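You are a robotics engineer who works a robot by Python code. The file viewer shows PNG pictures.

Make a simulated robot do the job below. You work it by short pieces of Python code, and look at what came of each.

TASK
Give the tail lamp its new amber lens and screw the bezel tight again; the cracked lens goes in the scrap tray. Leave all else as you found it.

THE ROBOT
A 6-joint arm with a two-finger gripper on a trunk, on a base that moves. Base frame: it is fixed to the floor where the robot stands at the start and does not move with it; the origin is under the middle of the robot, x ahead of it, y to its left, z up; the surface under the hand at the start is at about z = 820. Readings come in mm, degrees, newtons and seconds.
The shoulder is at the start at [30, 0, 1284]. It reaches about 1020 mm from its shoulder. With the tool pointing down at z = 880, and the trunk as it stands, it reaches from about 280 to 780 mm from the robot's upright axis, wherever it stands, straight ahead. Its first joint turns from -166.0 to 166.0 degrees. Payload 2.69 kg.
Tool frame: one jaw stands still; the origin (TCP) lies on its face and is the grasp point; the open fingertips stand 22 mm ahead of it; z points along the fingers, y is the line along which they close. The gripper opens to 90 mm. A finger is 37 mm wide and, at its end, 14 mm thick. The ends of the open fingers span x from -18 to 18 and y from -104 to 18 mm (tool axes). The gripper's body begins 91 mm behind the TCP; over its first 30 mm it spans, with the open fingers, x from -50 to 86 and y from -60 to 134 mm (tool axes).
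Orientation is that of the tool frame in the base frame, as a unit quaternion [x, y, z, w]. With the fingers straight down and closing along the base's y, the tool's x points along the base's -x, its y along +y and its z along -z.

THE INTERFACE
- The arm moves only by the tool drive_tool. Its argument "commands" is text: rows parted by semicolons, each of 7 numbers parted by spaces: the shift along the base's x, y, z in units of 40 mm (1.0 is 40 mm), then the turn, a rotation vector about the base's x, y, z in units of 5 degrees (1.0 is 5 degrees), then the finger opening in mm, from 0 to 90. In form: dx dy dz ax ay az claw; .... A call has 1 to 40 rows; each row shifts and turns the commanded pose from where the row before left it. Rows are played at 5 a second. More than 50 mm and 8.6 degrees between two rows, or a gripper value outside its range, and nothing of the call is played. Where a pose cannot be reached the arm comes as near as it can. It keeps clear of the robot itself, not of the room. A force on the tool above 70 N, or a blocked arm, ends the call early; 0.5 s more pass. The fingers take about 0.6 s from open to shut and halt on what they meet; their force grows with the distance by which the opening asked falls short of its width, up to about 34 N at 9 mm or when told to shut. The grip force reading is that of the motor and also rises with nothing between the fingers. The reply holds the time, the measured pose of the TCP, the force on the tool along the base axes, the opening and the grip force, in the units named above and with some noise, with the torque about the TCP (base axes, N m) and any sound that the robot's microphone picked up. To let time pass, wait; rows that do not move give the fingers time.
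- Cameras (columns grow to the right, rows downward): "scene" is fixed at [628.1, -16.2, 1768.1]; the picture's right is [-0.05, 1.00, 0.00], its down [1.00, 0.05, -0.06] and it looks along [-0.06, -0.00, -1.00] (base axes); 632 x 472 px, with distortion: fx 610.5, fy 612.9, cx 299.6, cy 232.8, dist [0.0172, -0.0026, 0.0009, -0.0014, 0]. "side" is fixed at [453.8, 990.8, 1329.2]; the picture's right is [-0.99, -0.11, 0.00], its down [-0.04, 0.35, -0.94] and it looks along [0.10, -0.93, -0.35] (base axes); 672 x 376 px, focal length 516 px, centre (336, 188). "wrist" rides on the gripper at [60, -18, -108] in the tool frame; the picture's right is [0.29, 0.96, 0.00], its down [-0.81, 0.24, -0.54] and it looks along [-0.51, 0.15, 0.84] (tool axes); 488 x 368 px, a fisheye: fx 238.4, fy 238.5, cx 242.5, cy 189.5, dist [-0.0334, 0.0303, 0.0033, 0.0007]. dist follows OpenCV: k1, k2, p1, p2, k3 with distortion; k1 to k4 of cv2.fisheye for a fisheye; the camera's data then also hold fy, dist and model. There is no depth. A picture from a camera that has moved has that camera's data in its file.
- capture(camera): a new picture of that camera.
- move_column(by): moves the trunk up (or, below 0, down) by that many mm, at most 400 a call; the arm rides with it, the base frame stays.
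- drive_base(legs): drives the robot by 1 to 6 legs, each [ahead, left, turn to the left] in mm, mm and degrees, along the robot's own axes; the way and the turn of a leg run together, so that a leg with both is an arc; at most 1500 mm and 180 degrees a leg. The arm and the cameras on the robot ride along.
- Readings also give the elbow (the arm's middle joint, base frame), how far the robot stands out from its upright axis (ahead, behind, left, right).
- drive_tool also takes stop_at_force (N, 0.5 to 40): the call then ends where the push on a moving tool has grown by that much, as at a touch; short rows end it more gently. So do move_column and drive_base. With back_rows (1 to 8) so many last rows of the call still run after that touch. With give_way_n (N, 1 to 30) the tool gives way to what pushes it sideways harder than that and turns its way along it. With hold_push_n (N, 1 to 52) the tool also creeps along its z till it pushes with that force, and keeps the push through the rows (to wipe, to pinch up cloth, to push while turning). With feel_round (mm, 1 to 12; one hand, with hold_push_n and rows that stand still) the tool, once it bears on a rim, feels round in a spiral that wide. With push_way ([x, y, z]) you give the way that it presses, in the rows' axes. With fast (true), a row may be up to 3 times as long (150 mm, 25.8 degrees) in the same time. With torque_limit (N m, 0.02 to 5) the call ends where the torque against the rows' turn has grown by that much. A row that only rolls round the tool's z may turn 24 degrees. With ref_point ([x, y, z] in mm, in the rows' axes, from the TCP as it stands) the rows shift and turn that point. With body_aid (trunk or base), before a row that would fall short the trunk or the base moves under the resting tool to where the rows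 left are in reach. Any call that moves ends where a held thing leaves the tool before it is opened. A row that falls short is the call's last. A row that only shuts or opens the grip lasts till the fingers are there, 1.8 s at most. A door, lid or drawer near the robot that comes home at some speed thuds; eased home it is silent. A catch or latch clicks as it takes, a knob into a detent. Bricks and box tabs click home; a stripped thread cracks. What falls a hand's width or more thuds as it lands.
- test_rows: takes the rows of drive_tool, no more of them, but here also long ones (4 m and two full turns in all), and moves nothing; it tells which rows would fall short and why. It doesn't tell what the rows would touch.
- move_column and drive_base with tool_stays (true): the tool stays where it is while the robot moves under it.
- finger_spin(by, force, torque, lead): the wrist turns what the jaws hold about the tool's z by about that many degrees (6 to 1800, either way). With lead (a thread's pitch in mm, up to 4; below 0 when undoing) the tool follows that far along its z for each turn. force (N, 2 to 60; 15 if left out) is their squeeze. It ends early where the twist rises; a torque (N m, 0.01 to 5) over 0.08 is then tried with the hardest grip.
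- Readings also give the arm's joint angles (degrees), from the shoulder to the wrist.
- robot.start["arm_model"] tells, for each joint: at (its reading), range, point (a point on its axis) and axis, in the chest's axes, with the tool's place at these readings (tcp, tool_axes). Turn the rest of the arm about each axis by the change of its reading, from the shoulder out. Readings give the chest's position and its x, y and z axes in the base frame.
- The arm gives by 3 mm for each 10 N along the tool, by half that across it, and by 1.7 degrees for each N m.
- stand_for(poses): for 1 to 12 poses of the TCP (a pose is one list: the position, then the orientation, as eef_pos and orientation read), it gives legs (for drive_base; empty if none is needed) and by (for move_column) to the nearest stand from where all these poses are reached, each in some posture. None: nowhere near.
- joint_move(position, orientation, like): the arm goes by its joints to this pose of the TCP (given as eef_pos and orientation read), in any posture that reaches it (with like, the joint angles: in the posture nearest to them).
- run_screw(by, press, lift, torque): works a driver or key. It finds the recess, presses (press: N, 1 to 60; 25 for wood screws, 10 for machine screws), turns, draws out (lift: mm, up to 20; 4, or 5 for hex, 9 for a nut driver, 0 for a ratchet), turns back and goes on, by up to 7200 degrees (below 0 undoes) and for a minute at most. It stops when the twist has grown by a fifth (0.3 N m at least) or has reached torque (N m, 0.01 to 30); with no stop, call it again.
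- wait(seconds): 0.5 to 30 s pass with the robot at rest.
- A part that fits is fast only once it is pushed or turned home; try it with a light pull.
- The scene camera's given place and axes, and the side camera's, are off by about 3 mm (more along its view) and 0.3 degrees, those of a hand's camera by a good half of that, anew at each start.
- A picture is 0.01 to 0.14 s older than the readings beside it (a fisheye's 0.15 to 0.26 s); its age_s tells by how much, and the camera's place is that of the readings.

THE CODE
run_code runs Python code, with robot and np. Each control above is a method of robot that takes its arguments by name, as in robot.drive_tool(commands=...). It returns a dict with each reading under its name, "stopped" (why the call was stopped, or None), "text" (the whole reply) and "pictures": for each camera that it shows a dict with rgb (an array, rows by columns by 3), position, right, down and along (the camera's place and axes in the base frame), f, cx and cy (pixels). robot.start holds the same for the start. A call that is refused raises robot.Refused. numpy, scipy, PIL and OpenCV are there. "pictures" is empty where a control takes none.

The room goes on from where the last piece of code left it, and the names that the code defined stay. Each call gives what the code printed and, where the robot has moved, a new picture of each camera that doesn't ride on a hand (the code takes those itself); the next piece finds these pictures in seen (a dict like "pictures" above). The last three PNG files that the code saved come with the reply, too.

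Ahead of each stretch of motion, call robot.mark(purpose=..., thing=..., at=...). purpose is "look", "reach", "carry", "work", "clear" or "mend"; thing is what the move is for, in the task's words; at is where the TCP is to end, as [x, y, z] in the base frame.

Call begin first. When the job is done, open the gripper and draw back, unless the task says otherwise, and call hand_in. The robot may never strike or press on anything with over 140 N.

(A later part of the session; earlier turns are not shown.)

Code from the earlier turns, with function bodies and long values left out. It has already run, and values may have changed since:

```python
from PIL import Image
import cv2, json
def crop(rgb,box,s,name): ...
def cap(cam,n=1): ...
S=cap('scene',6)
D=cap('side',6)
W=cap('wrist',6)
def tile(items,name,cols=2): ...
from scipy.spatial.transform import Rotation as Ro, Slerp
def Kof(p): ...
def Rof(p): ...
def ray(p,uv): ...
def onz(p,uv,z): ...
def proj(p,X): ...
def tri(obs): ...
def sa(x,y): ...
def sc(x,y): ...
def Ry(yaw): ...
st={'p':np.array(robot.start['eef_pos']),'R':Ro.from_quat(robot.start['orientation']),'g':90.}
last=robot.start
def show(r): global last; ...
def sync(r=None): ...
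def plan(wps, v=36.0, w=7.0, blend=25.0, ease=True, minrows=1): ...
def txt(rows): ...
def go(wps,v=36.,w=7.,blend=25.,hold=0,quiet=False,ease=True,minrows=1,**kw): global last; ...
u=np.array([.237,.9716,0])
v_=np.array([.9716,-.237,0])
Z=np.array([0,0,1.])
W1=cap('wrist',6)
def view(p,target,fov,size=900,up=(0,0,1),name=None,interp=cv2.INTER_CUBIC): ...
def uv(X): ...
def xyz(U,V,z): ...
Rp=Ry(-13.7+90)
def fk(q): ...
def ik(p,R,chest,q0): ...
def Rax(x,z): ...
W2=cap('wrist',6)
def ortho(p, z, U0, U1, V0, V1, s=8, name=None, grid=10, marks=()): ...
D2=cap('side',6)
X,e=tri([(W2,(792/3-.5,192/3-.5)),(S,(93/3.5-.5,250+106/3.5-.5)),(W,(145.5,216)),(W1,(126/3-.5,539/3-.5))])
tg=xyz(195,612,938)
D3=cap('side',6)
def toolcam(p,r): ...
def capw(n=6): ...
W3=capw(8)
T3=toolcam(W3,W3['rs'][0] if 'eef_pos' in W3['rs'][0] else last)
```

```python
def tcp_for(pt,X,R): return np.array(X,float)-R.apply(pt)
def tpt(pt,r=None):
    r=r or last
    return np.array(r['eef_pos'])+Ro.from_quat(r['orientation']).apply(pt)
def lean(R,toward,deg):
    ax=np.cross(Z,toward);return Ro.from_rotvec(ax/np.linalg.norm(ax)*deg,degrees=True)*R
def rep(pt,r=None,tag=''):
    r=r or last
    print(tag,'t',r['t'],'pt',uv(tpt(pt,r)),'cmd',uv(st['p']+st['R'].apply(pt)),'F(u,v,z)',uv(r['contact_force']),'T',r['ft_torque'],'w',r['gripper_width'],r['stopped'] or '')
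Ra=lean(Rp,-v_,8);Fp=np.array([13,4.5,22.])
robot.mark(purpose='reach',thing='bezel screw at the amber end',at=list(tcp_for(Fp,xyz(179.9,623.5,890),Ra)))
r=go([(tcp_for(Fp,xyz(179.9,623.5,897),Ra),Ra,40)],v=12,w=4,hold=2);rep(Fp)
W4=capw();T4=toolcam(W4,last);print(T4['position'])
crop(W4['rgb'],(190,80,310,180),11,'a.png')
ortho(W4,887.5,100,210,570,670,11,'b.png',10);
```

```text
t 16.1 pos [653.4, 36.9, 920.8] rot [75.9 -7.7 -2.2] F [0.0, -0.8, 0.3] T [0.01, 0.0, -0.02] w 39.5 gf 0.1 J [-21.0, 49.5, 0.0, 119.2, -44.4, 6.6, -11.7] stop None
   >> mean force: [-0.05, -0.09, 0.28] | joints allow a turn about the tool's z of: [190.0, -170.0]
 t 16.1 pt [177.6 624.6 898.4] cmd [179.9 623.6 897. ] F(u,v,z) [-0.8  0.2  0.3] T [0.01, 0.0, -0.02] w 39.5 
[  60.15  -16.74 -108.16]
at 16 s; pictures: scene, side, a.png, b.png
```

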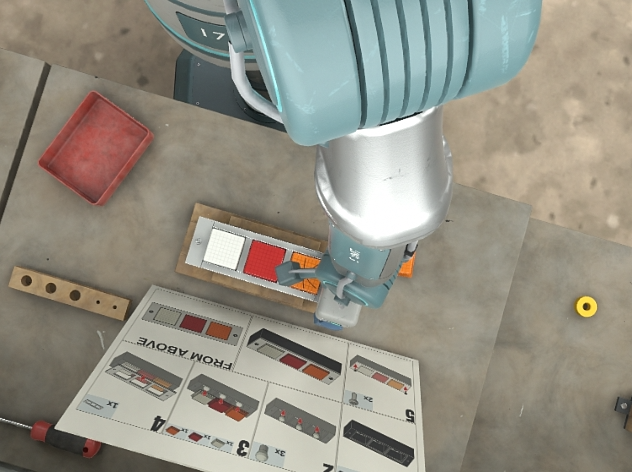

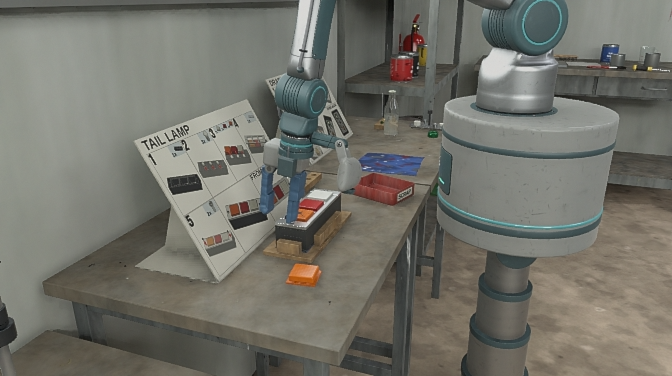

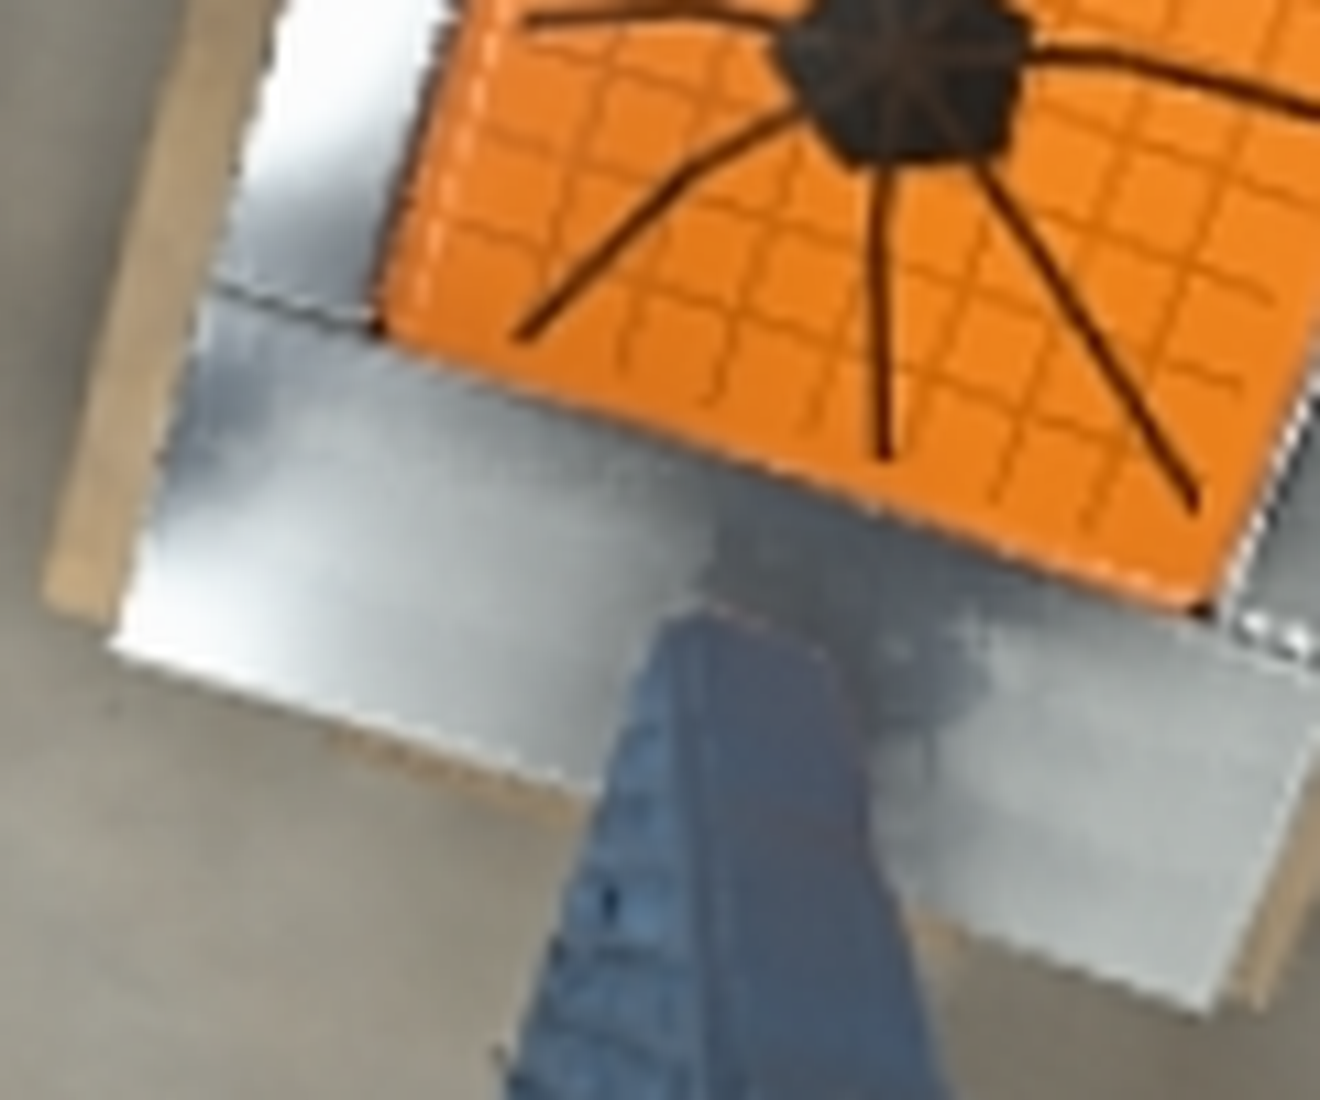

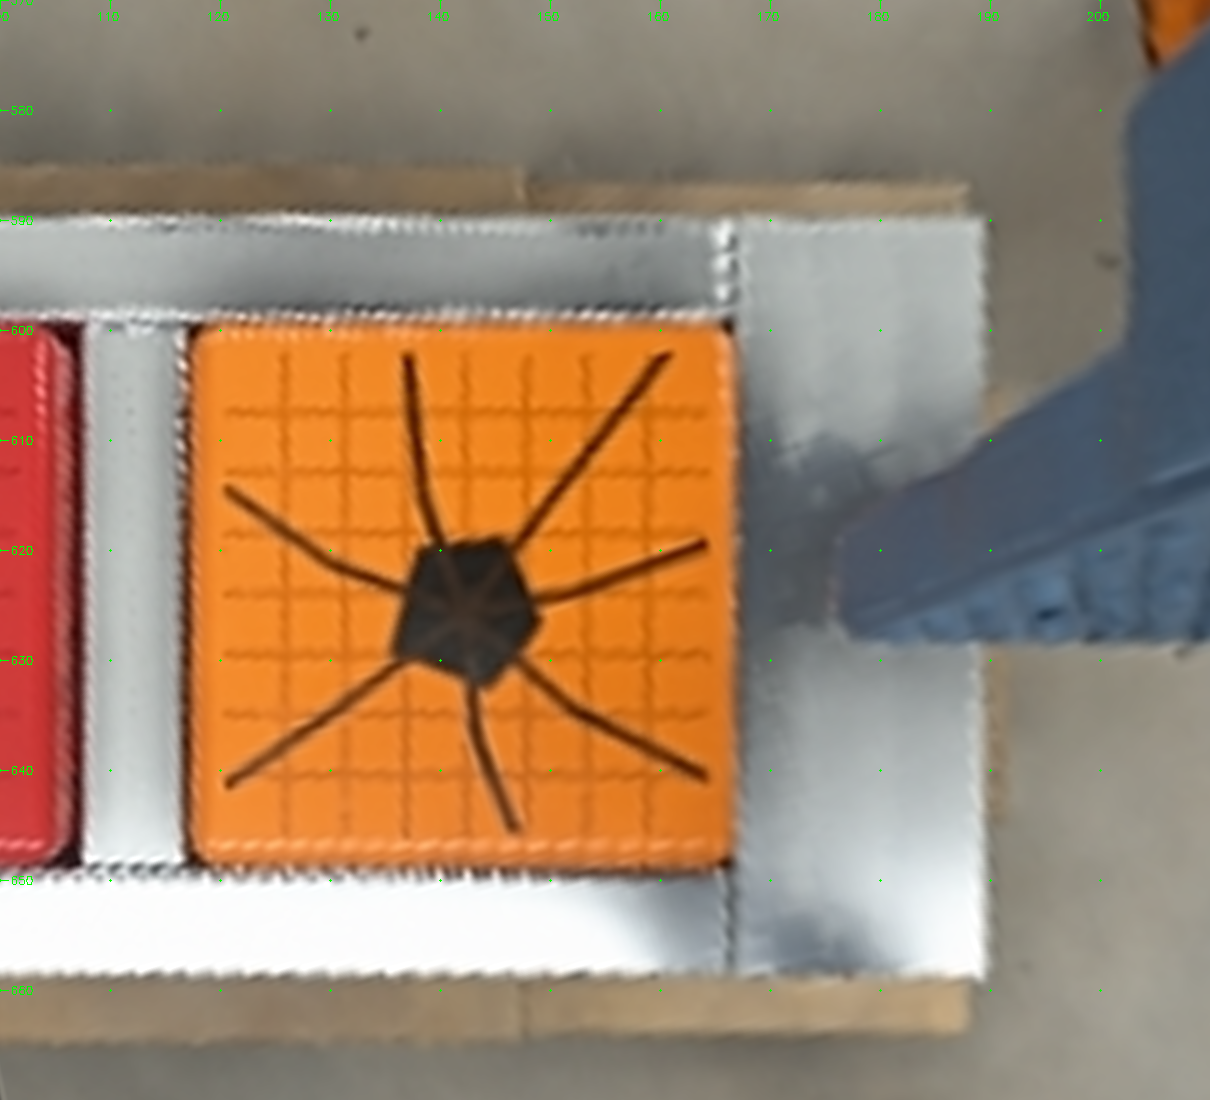

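```python
ps=[robot.capture(camera='wrist')['pictures']['wrist'] for i in range(8)]
for p in ps: print(p['position'],p['right']*1000,p['along']*1000,p['age_s'])
print(W4['position'])
T0=toolcam(W,robot.start);print(T0['position'],Rof(T0)*1000)
T1=Rof(T4);print(T1*1000)
```

```text
[ 640.6  -21.4 1030.5] [-990.   -54.5 -130.2] [  85.   505.2 -858.8] 0.253
[ 640.6  -21.4 1030.5] [-990.   -54.5 -130.2] [  85.   505.2 -858.8] 0.253
[ 640.6  -21.4 1030.5] [-990.   -54.5 -130.2] [  85.   505.2 -858.8] 0.253
[ 640.6  -21.4 1030.5] [-990.   -54.5 -130.2] [  85.   505.2 -858.8] 0.253
[ 640.6  -21.4 1030.5] [-990.   -54.5 -130.2] [  85.   505.2 -858.8] 0.253
[ 640.6  -21.4 1030.5] [-990.   -54.5 -130.2] [  85.   505.2 -858.8] 0.253
[ 640.6  -21.4 1030.5] [-990.   -54.5 -130.2] [  85.   505.2 -858.8] 0.253
[ 640.6  -21.4 1030.5] [-990.   -54.5 -130.2] [  85.   505.2 -858.8] 0.253
[ 640.6  -21.4 1030.5]
[  59.2   -17.48 -108.44] [[ 287.9   957.7     0.62]
 [-808.4   243.37 -535.91]
 [-513.4   153.81  844.21]]
[[ 290.74  956.81   -0.89]
 [-806.63  244.62 -538.09]
 [-514.6   157.29  842.88]]
at 16 s; pictures: none, as the robot has not moved
```

```python
def capw(n=1): return dict(robot.capture(camera='wrist')['pictures']['wrist'])
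p0=st['p']+u*2-v_*2
r=go([(p0-Z*2,None,None),(p0-Z*14,None,None)],v=1.2,blend=0,ease=False,stop_at_force=3);rep(Fp)
r=robot.wait(seconds=0.5);show(r);rep(Fp)
W5=capw();print(toolcam(W5,last)['position'])
ortho(W5,887.5,100,210,570,670,11,'b.png',10);
crop(cap('side')['rgb'],(260,190,330,260),14,'a.png')
```

```text
t 18.2 pos [651.1, 41.5, 915.5] rot [75.9 -7.7 -2.2] F [0.5, 0.0, 0.2] T [0.02, -0.04, 0.02] w 39.5 gf 0.0 J [-21.5, 50.3, 0.0, 118.7, -47.1, 6.4, -8.4] stop stopped in row 8: the force on the tool changed by as much as was asked; the commanded pose now lies on the row's line, as far along as the tool got
   >> joints allow a turn about the tool's z of: [190.0, -170.0] | stopped in row 8: the force on the tool changed by as much as was asked; the commanded pose now lies on the row's line, as far along as the tool got
 t 18.2 pt [181.5 621.3 893.1] cmd [181.5 621.3 893.1] F(u,v,z) [0.1 0.5 0.2] T [0.02, -0.04, 0.02] w 39.5 stopped in row 8: the force on the tool changed by as much as was asked; the commanded pose now lies on the row's line, as far along as the tool got
t 18.7 pos [651.2, 41.4, 915.6] rot [75.9 -7.7 -2.2] F [0.9, 0.5, 1.0] T [-0.03, -0.02, 0.0] w 39.5 gf 0.0 J [-21.5, 50.3, 0.0, 118.7, -47.1, 6.4, -8.4] stop None
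   >> mean force: [-0.35, 0.01, 0.14]
 t 18.7 pt [181.5 621.4 893.2] cmd [181.5 621.3 893.1] F(u,v,z) [0.7 0.8 1. ] T [-0.03, -0.02, 0.0] w 39.5 
[  57.97  -17.75 -108.84]
at 19 s; pictures: scene, side, b.png, a.png
```

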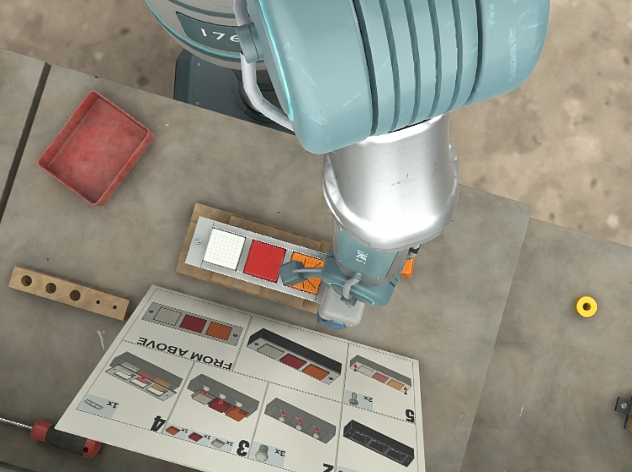

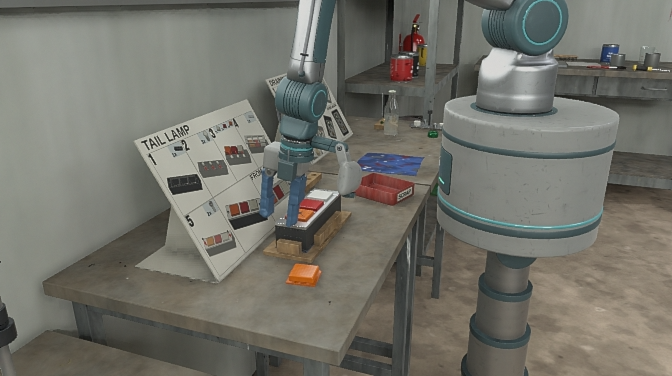

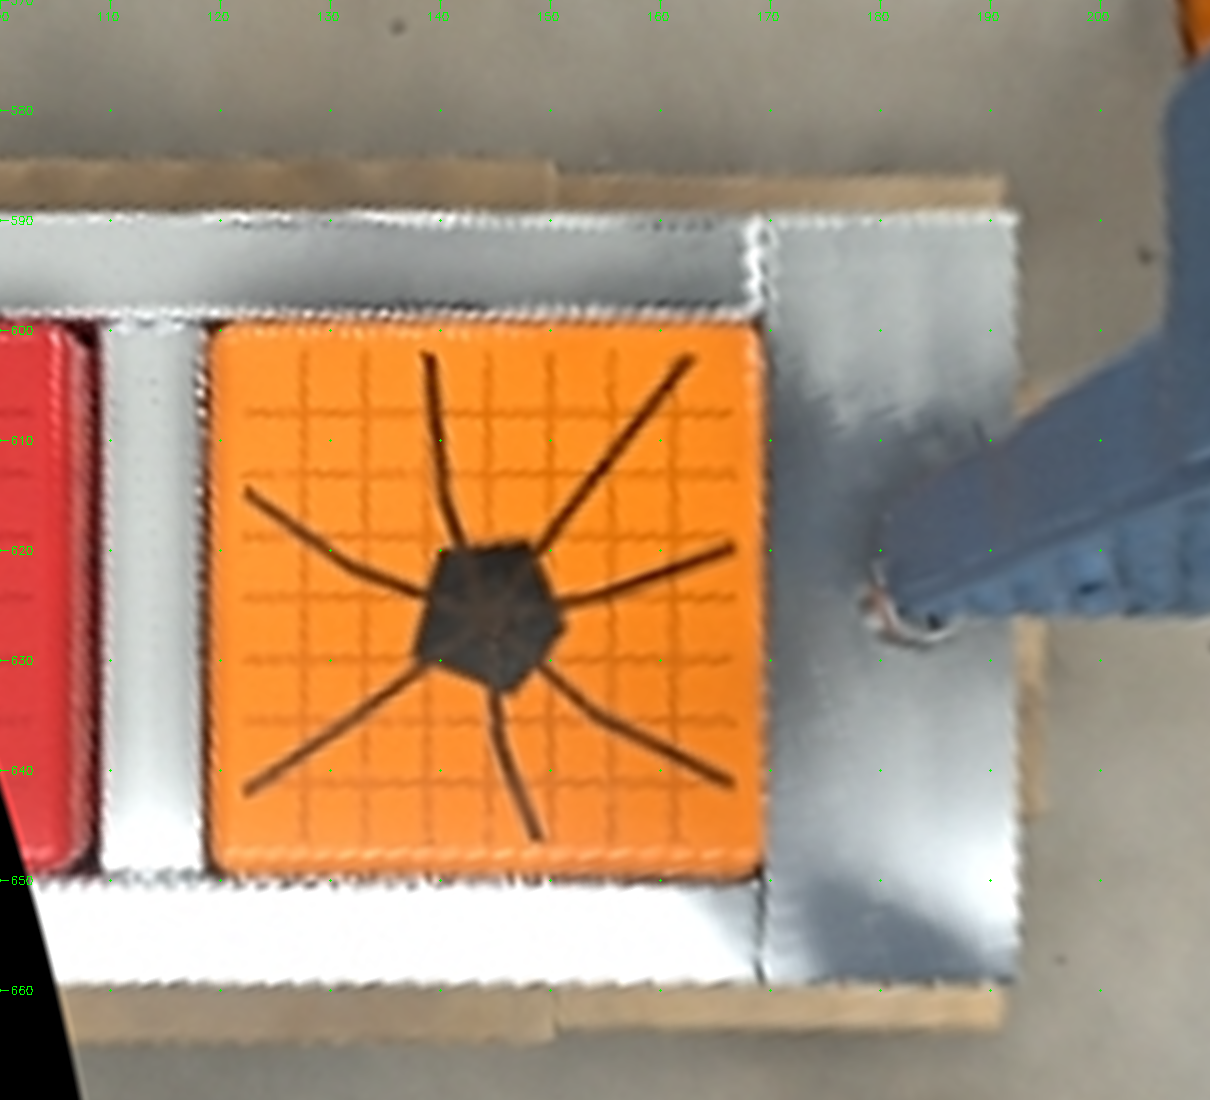

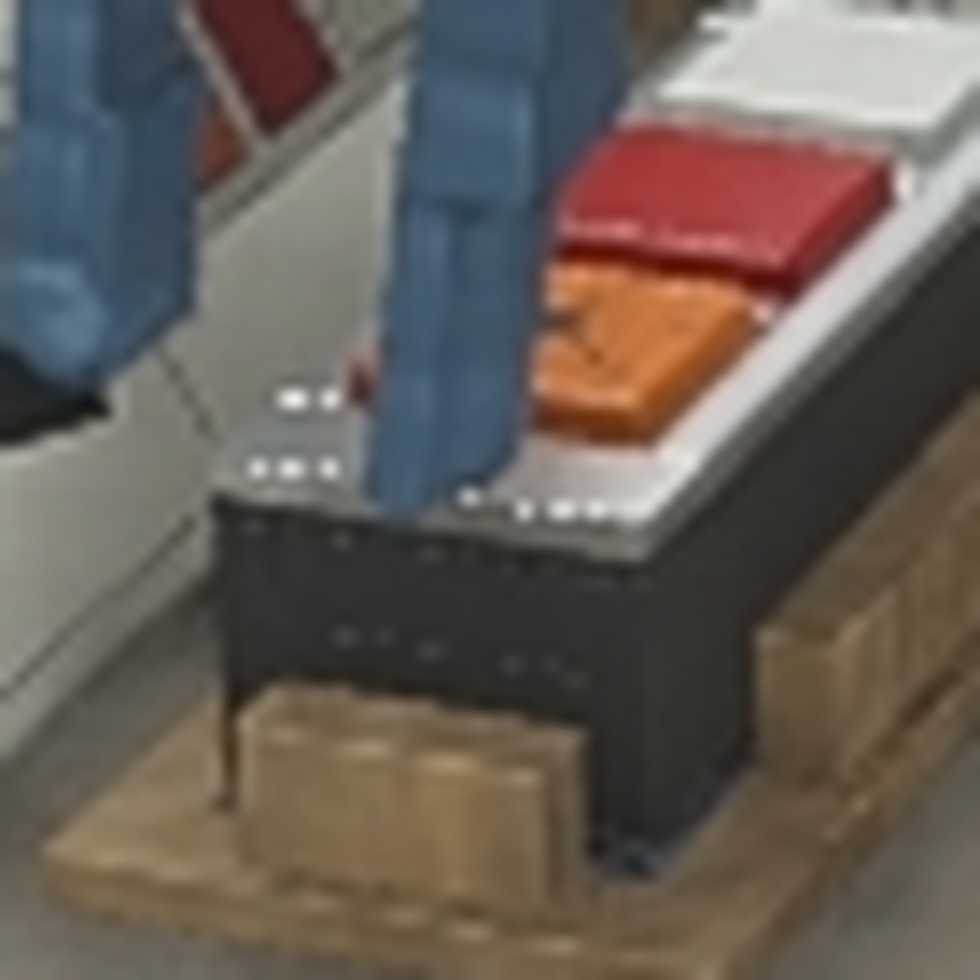

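```python
CT=np.array([60,-18,-108.])
M=np.mean([Rof(T0),Rof(T4),Rof(T3),Rof(toolcam(W5,last))],0);Uu,_,Vt=np.linalg.svd(M);CR=Uu@Vt;print(CR*1000)
def capw(n=1):
    p=dict(robot.capture(camera='wrist')['pictures']['wrist']);R=Ro.from_quat(last['orientation'])
    p['rep']=p['position'];p['position']=np.array(last['eef_pos'])+R.apply(CT)
    p['right'],p['down'],p['along']=R.apply(CR);p['eef']=np.array(last['eef_pos']);p['R']=R
    return p
robot.mark(purpose='work',thing='bezel screw at the amber end',at=list(st['p']-u*9))
r=go([(st['p']-Z*8-u*.5,None,None)],v=2,hold=2,quiet=True);rep(Fp)
ims=[ortho(capw(),889,160,200,605,645,12)]
for k in range(3):
    r=go([(st['p']-u*3,None,None)],v=1,ease=False,hold=1,quiet=True);rep(Fp)
    ims.append(ortho(capw(),889,160,200,605,645,12))
    if r['contact_force'][2]<10: break
def mont(ims,name,cols=3):
    h=max(i.shape[0] for i in ims);w=max(i.shape[1] for i in ims);rows=(len(ims)+cols-1)//cols
    o=np.zeros((rows*h,cols*w,3),np.uint8)
    for k,i in enumerate(ims): o[(k//cols)*h:(k//cols)*h+i.shape[0],(k%cols)*w:(k%cols)*w+i.shape[1]]=i
    Image.fromarray(o).save(name)
mont(ims,'a.png',2)
```

```text
[[ 289.09  957.3    -0.7 ]
 [-807.97  243.61 -536.5 ]
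 [-513.43  155.66  843.9 ]]
 t 20.5 pt [182.7 621.6 892.5] cmd [181.  621.3 885.1] F(u,v,z) [ 3.5  0.5 20.9] T [-0.19, -0.01, -0.01] w 39.5 
 t 21.6 pt [182.6 621.6 892.4] cmd [178.  621.3 885.1] F(u,v,z) [ 7.7 -1.7 21.8] T [-0.06, 0.05, 0.02] w 39.5 
 t 22.7 pt [178.5 622.  891.5] cmd [175.  621.3 885.1] F(u,v,z) [11.  -0.6 19.3] T [0.0, 0.03, -0.01] w 39.5 
 t 23.9 pt [176.4 622.5 890.5] cmd [172.  621.3 885.1] F(u,v,z) [ 9.  -0.2 16.7] T [0.1, -0.04, 0.01] w 39.5
at 24 s; pictures: scene, side, a.png
```

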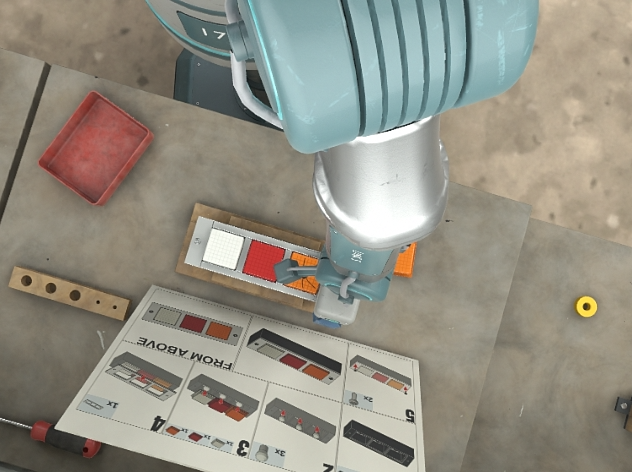

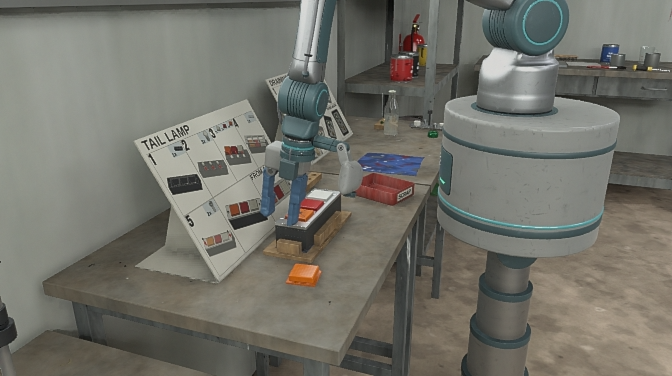

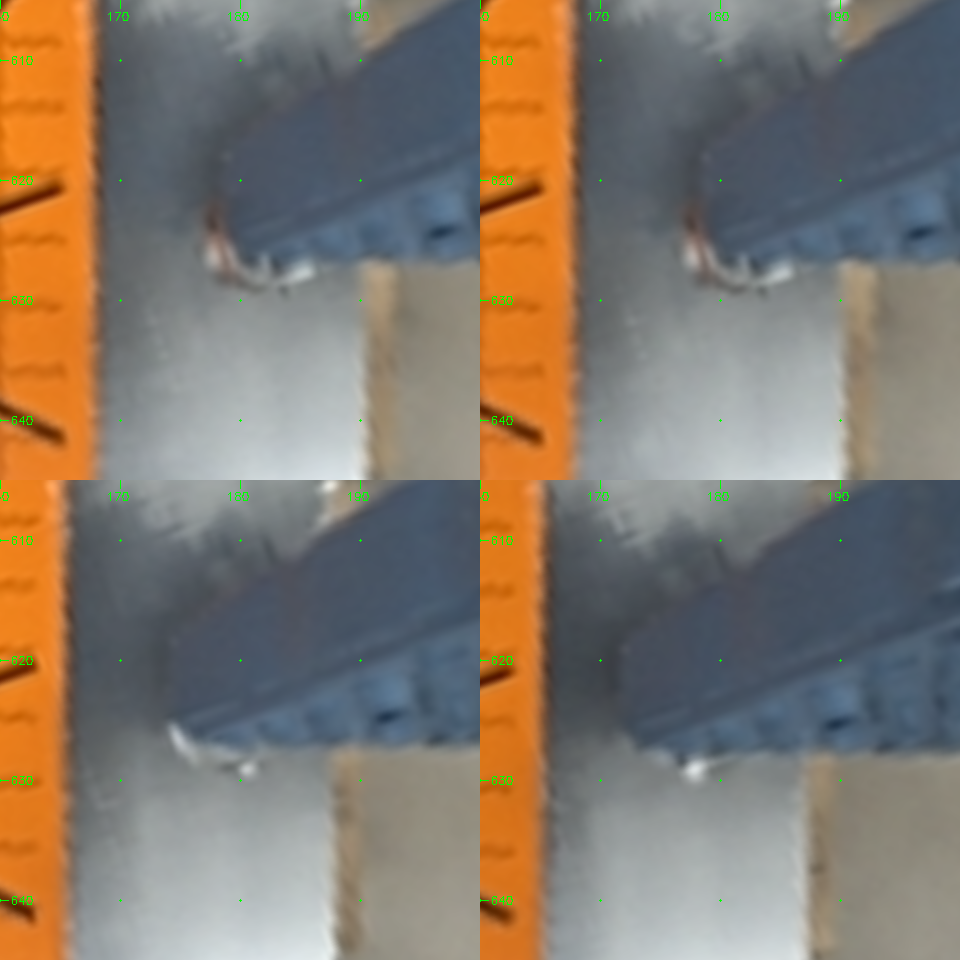

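```python
S4=seen['scene'];D4=seen['side']
r=go([(st['p']+u*4+Z*4,None,None),(st['p']+u*5+Z*11,None,None),(st['p']+u*17+Z*12,None,None)],v=4,blend=1,hold=1);rep(Fp)
W6=capw();S5=cap('scene');D5=cap('side')
def shift(a,b,box):
    A=cv2.cvtColor(a['rgb'],cv2.COLOR_RGB2GRAY)[box[1]:box[3],box[0]:box[2]].astype(np.float32)
    B=cv2.cvtColor(b['rgb'],cv2.COLOR_RGB2GRAY)[box[1]:box[3],box[0]:box[2]].astype(np.float32)
    c,m=cv2.findTransformECC(A,B,np.eye(2,3,dtype=np.float32),cv2.MOTION_TRANSLATION,(3,100,1e-5),None,3)
    return m[:,2],round(c,3)
for X in(S4,S5): print('lamp',shift(S,X,(195,222,250,265)),'board',shift(S,X,(188,197,215,214)),'block',shift(S,X,(10,260,130,320)))
W3b=dict(W3)
mont([ortho(W3,891,165,195,610,640,20),ortho(W6,891,165,195,610,640,20)],'a.png',2)
tile([(S['rgb'],(170,195,290,305),6),(S5['rgb'],(170,195,290,305),6),(D['rgb'],(255,180,360,275),7),(D5['rgb'],(255,180,360,275),7)],'b.png')
```

```text
t 25.9 pos [651.3, 49.5, 920.5] rot [76.2 -7.7 -2.2] F [-0.7, 0.4, 0.3] T [0.01, -0.03, 0.02] w 39.5 gf 0.0 J [-22.3, 49.8, 0.0, 118.4, -41.9, 7.2, -12.9] stop None
   >> joints allow a turn about the tool's z of: [190.0, -160.0]
 t 25.9 pt [189.3 619.7 898.2] cmd [189.  621.3 897.1] F(u,v,z) [ 0.2 -0.8  0.3] T [0.01, -0.03, 0.02] w 39.5 
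lamp (array([-0.76, -0.15], dtype=float32), 0.994) board (array([-0.11,  0.02], dtype=float32), 0.986) block (array([-0.07,  0.06], dtype=float32), 0.993)
lamp (array([-0.73, -0.14], dtype=float32), 0.994) board (array([-0.11,  0.02], dtype=float32), 0.987) block (array([-0.08,  0.05], dtype=float32), 0.993)
at 26 s; pictures: scene, side, a.png, b.png
```

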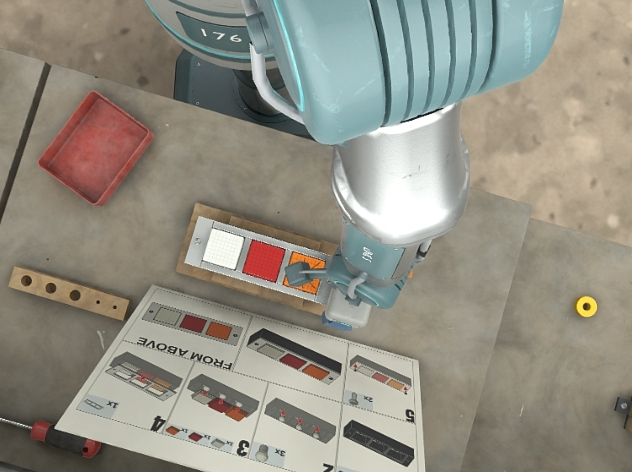

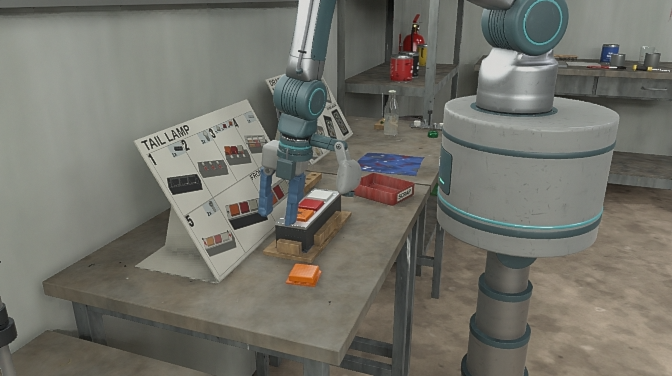

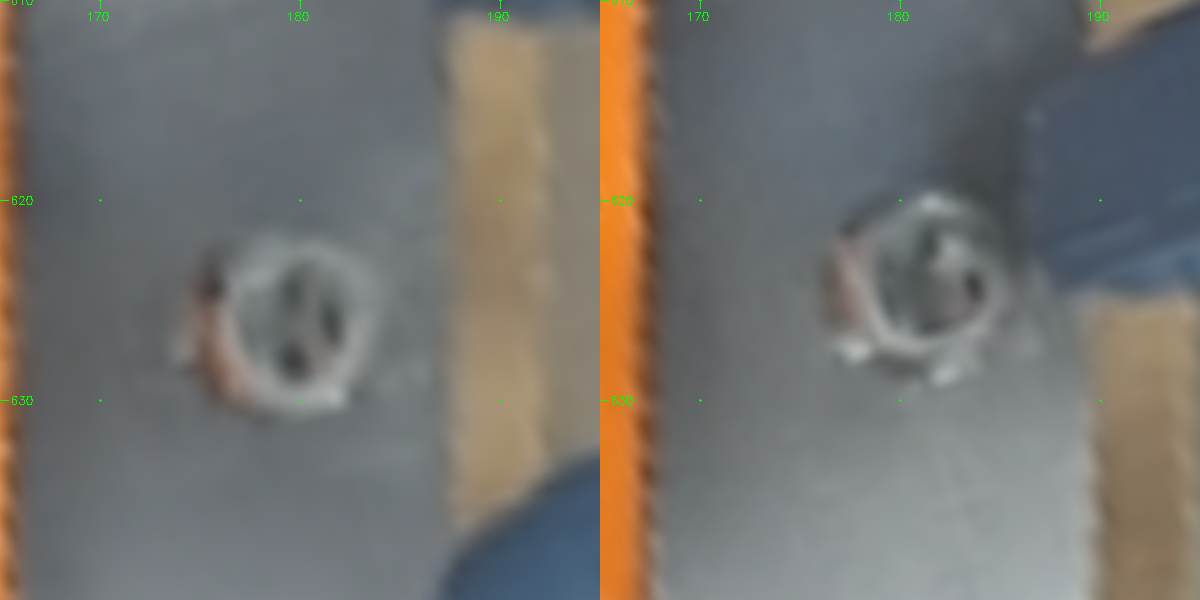

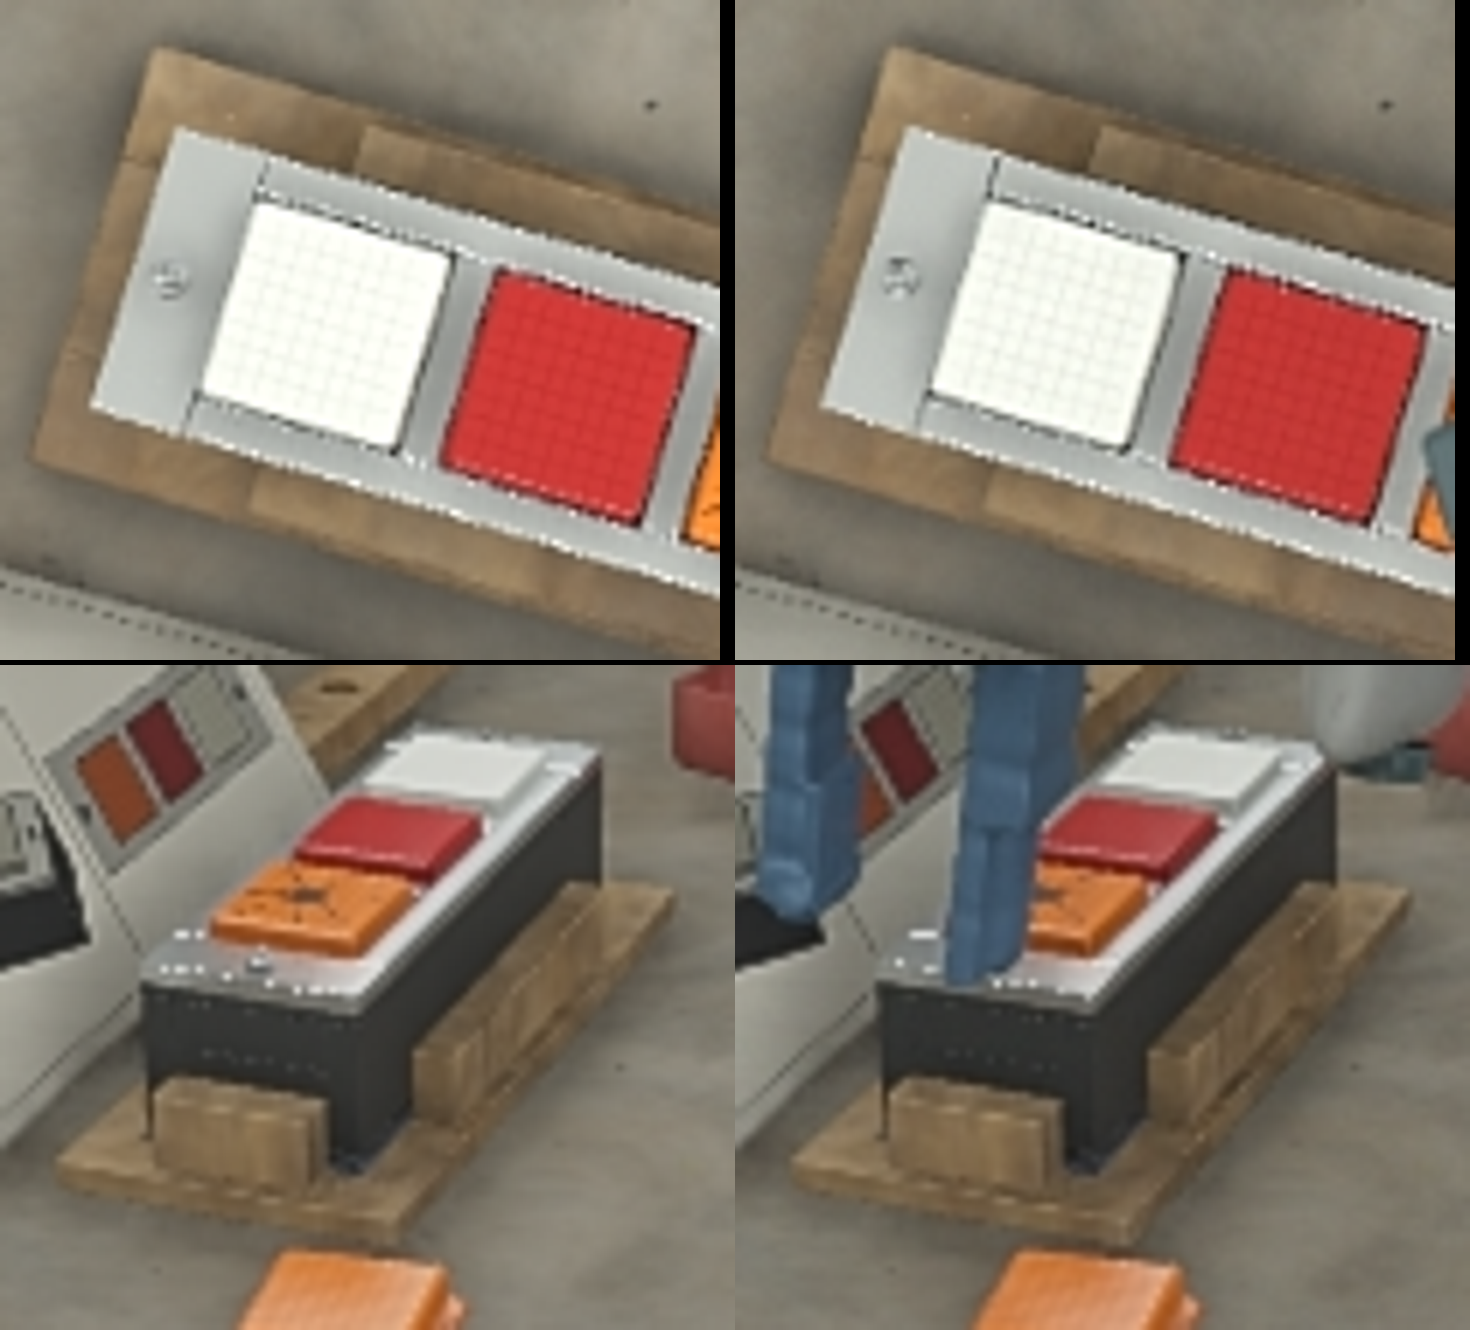

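```python
RA=Ry(-13.7);Fq=np.array([0,0,22.])
robot.mark(purpose='reach',thing='bezel screw at the amber end',at=list(xyz(187,636,910)))
r=robot.move_column(by=-150,tool_stays=True);show(r);sync(r)
r=go([(st['p']+Z*4,None,35),(xyz(188,636,918),RA,22)],v=10,w=8,blend=3,hold=1);rep(Fq)
W7=capw()
crop(W7['rgb'],(0,0,488,368),2.5,'a.png')
ortho(W7,889,130,210,580,670,11,'b.png',10);
```

```text
t 28.8 pos [650.9, 49.8, 920.3] rot [76.1 -7.8 -2.1] F [-0.5, 0.0, -0.4] T [-0.02, -0.01, 0.01] w 39.5 gf 0.0 J [-22.3, 29.9, 0.0, 121.5, -12.6, 22.6, -42.8] stop None
t 32.8 pos [664.1, 32.0, 916.9] rot [-13.7   0.   -0. ] F [0.6, -0.1, -0.3] T [-0.04, 0.02, 0.04] w 21.0 gf 0.1 J [-17.5, 32.7, 0.0, 115.5, -0.1, 31.7, 31.0] stop None
   >> joints allow a turn about the tool's z of: [140.0, -200.0]
 t 32.8 pt [188.5 637.7 894.9] cmd [188.  636.1 896. ] F(u,v,z) [ 0.   0.6 -0.3] T [-0.04, 0.02, 0.04] w 21.0
at 33 s; pictures: scene, side, a.png, b.png
```

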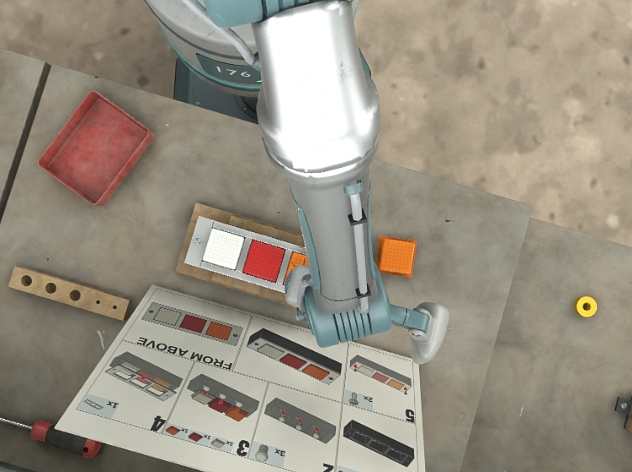

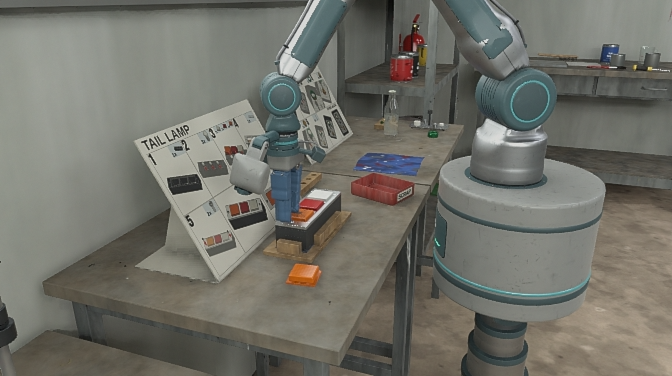

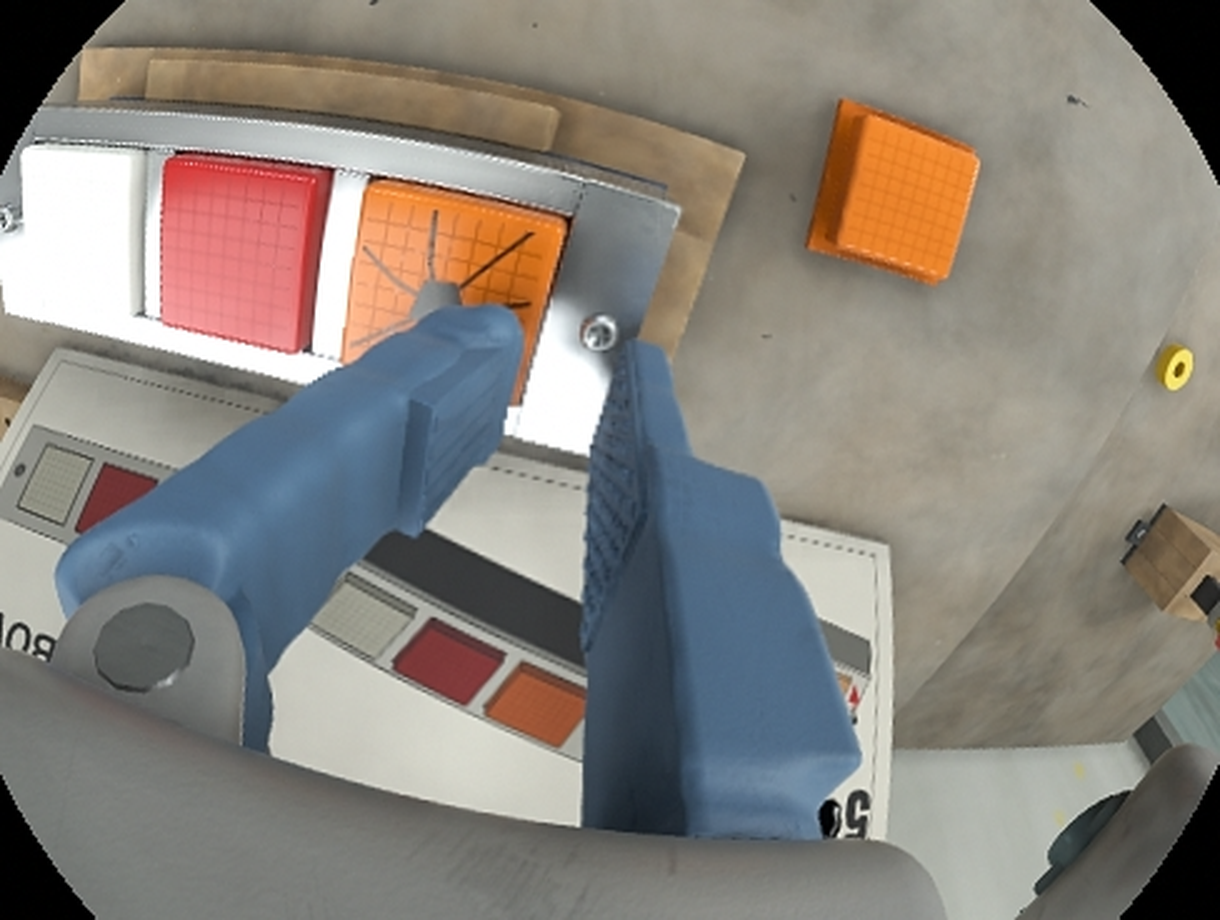

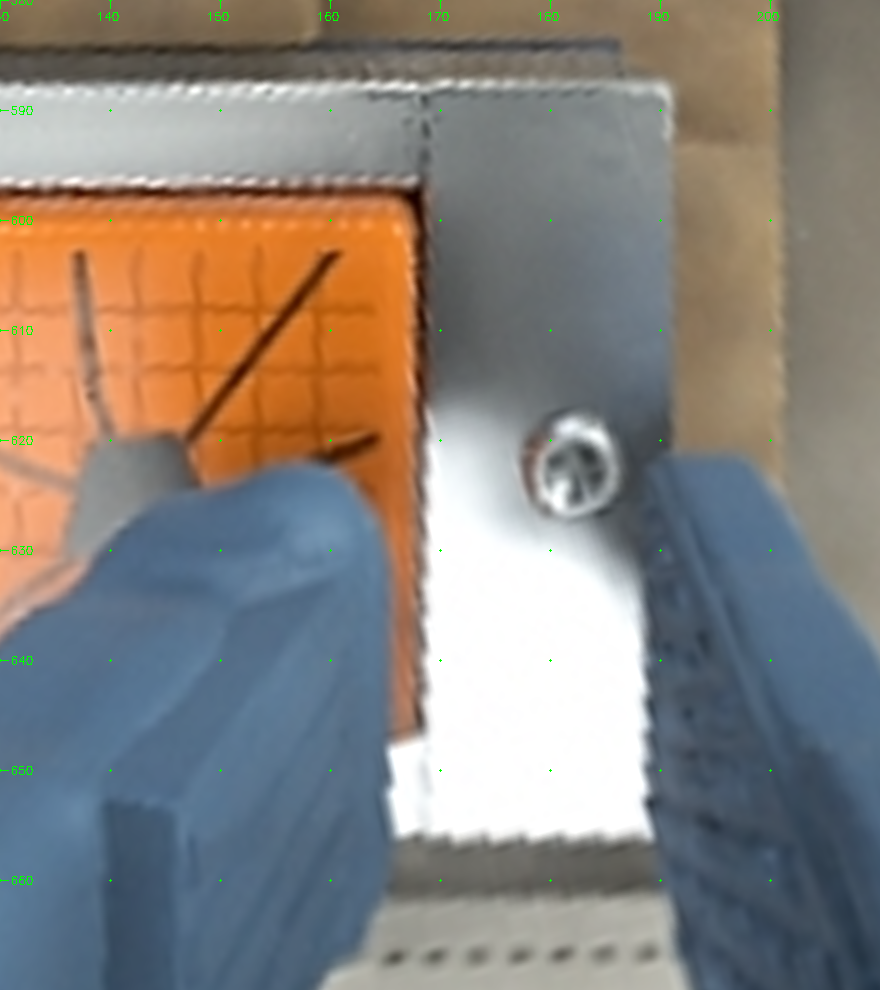

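```python
p0=st['p']-u*1.2-v_*3
r=go([(p0-Z*1,None,None),(p0-Z*14,None,None)],v=1.2,blend=0,ease=False,stop_at_force=2.5,quiet=True);rep(Fq)
def scr(p=None,U=180,V=623,z=890,h=16,s=14): return ortho(p or capw(),z,U-h,U+h,V-h,V+h,s)
ims=[scr(W7),scr()]
robot.mark(purpose='work',thing='bezel screw at the amber end',at=list(xyz(185,610,910)))
r=go([(st['p']-u*6,None,None)],v=1.5,ease=False,hold=1,quiet=True);rep(Fq);ims.append(scr())
mont(ims,'a.png',3)
```

```text
t 35.2 pos [660.9, 31.1, 911.8] rot [-13.8   0.   -0. ] F [-0.3, 1.2, -0.5] T [0.05, -0.02, -0.01] w 21.0 gf 0.1 J [-17.5, 33.0, 0.0, 116.2, 0.0, 30.6, 30.9] stop stopped in row 9: the force on the tool changed by as much as was asked; the commanded pose now lies on the row's line, as far along as the tool got
   >> joints allow a turn about the tool's z of: [140.0, -200.0] | stopped in row 9: the force on the tool changed by as much as was asked; the commanded pose now lies on the row's line, as far along as the tool got
 t 35.2 pt [186.9 634.8 889.8] cmd [186.9 634.8 889.8] F(u,v,z) [ 1.1 -0.6 -0.5] T [0.05, -0.02, -0.01] w 21.0 stopped in row 9: the force on the tool changed by as much as was asked; the commanded pose now lies on the row's line, as far along as the tool got
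 t 36.5 pt [186.7 634.9 890. ] cmd [180.8 634.8 889.8] F(u,v,z) [12.2 -1.4  0.4] T [0.24, -0.02, -0.12] w 21.0
at 37 s; pictures: scene, side, a.png
```

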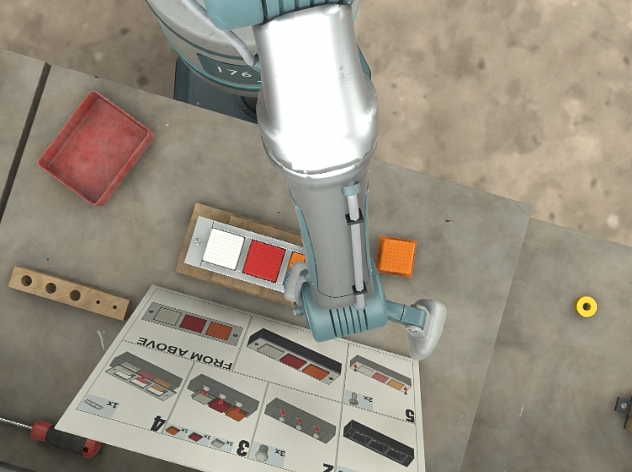

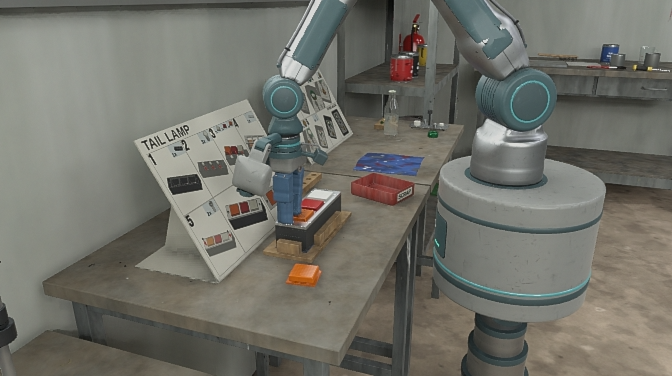

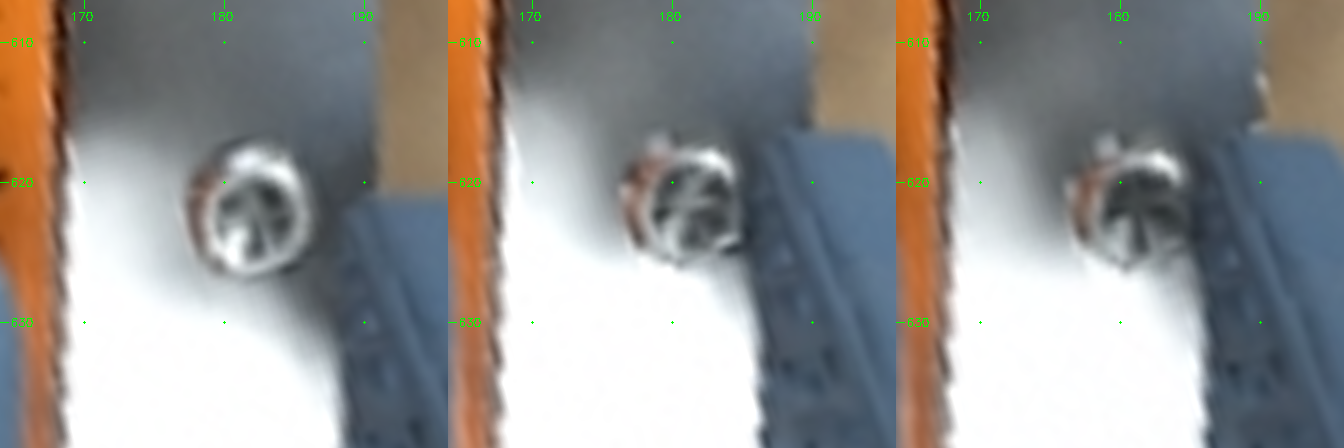

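```python
ims=[ims[-1]]
for k in range(5):
    r=go([(st['p']-v_*4,None,None)],v=1.5,ease=False,hold=1,quiet=True);rep(Fq);ims.append(scr())
    if uv(r['contact_force'])[0]<4: break
mont(ims,'a.png',3)
```

```text
t 37.4 pt [186.1 633.7 890.2] cmd [180.8 630.8 889.8] F(u,v,z) [15.7  3.   0.2] T [0.34, -0.14, -0.2] w 21.0 
 t 38.3 pt [185.4 630.7 891.8] cmd [180.8 626.8 889.8] F(u,v,z) [14.7  7.6  0.2] T [0.27, -0.24, -0.15] w 21.0 
 t 39.3 pt [186.2 628.1 890.3] cmd [180.8 622.8 889.8] F(u,v,z) [17.   5.8  0.1] T [0.29, -0.22, -0.05] w 21.0 
 t 40.2 pt [186.8 621.3 890.1] cmd [180.8 618.8 889.8] F(u,v,z) [13.5  6.3 -0.8] T [0.25, -0.21, 0.0] w 21.0 
 t 41.2 pt [186.1 617.5 892. ] cmd [180.8 614.8 889.8] F(u,v,z) [13.5  5.6  0.7] T [0.24, -0.2, 0.04] w 21.0
at 41 s; pictures: scene, side, a.png
```

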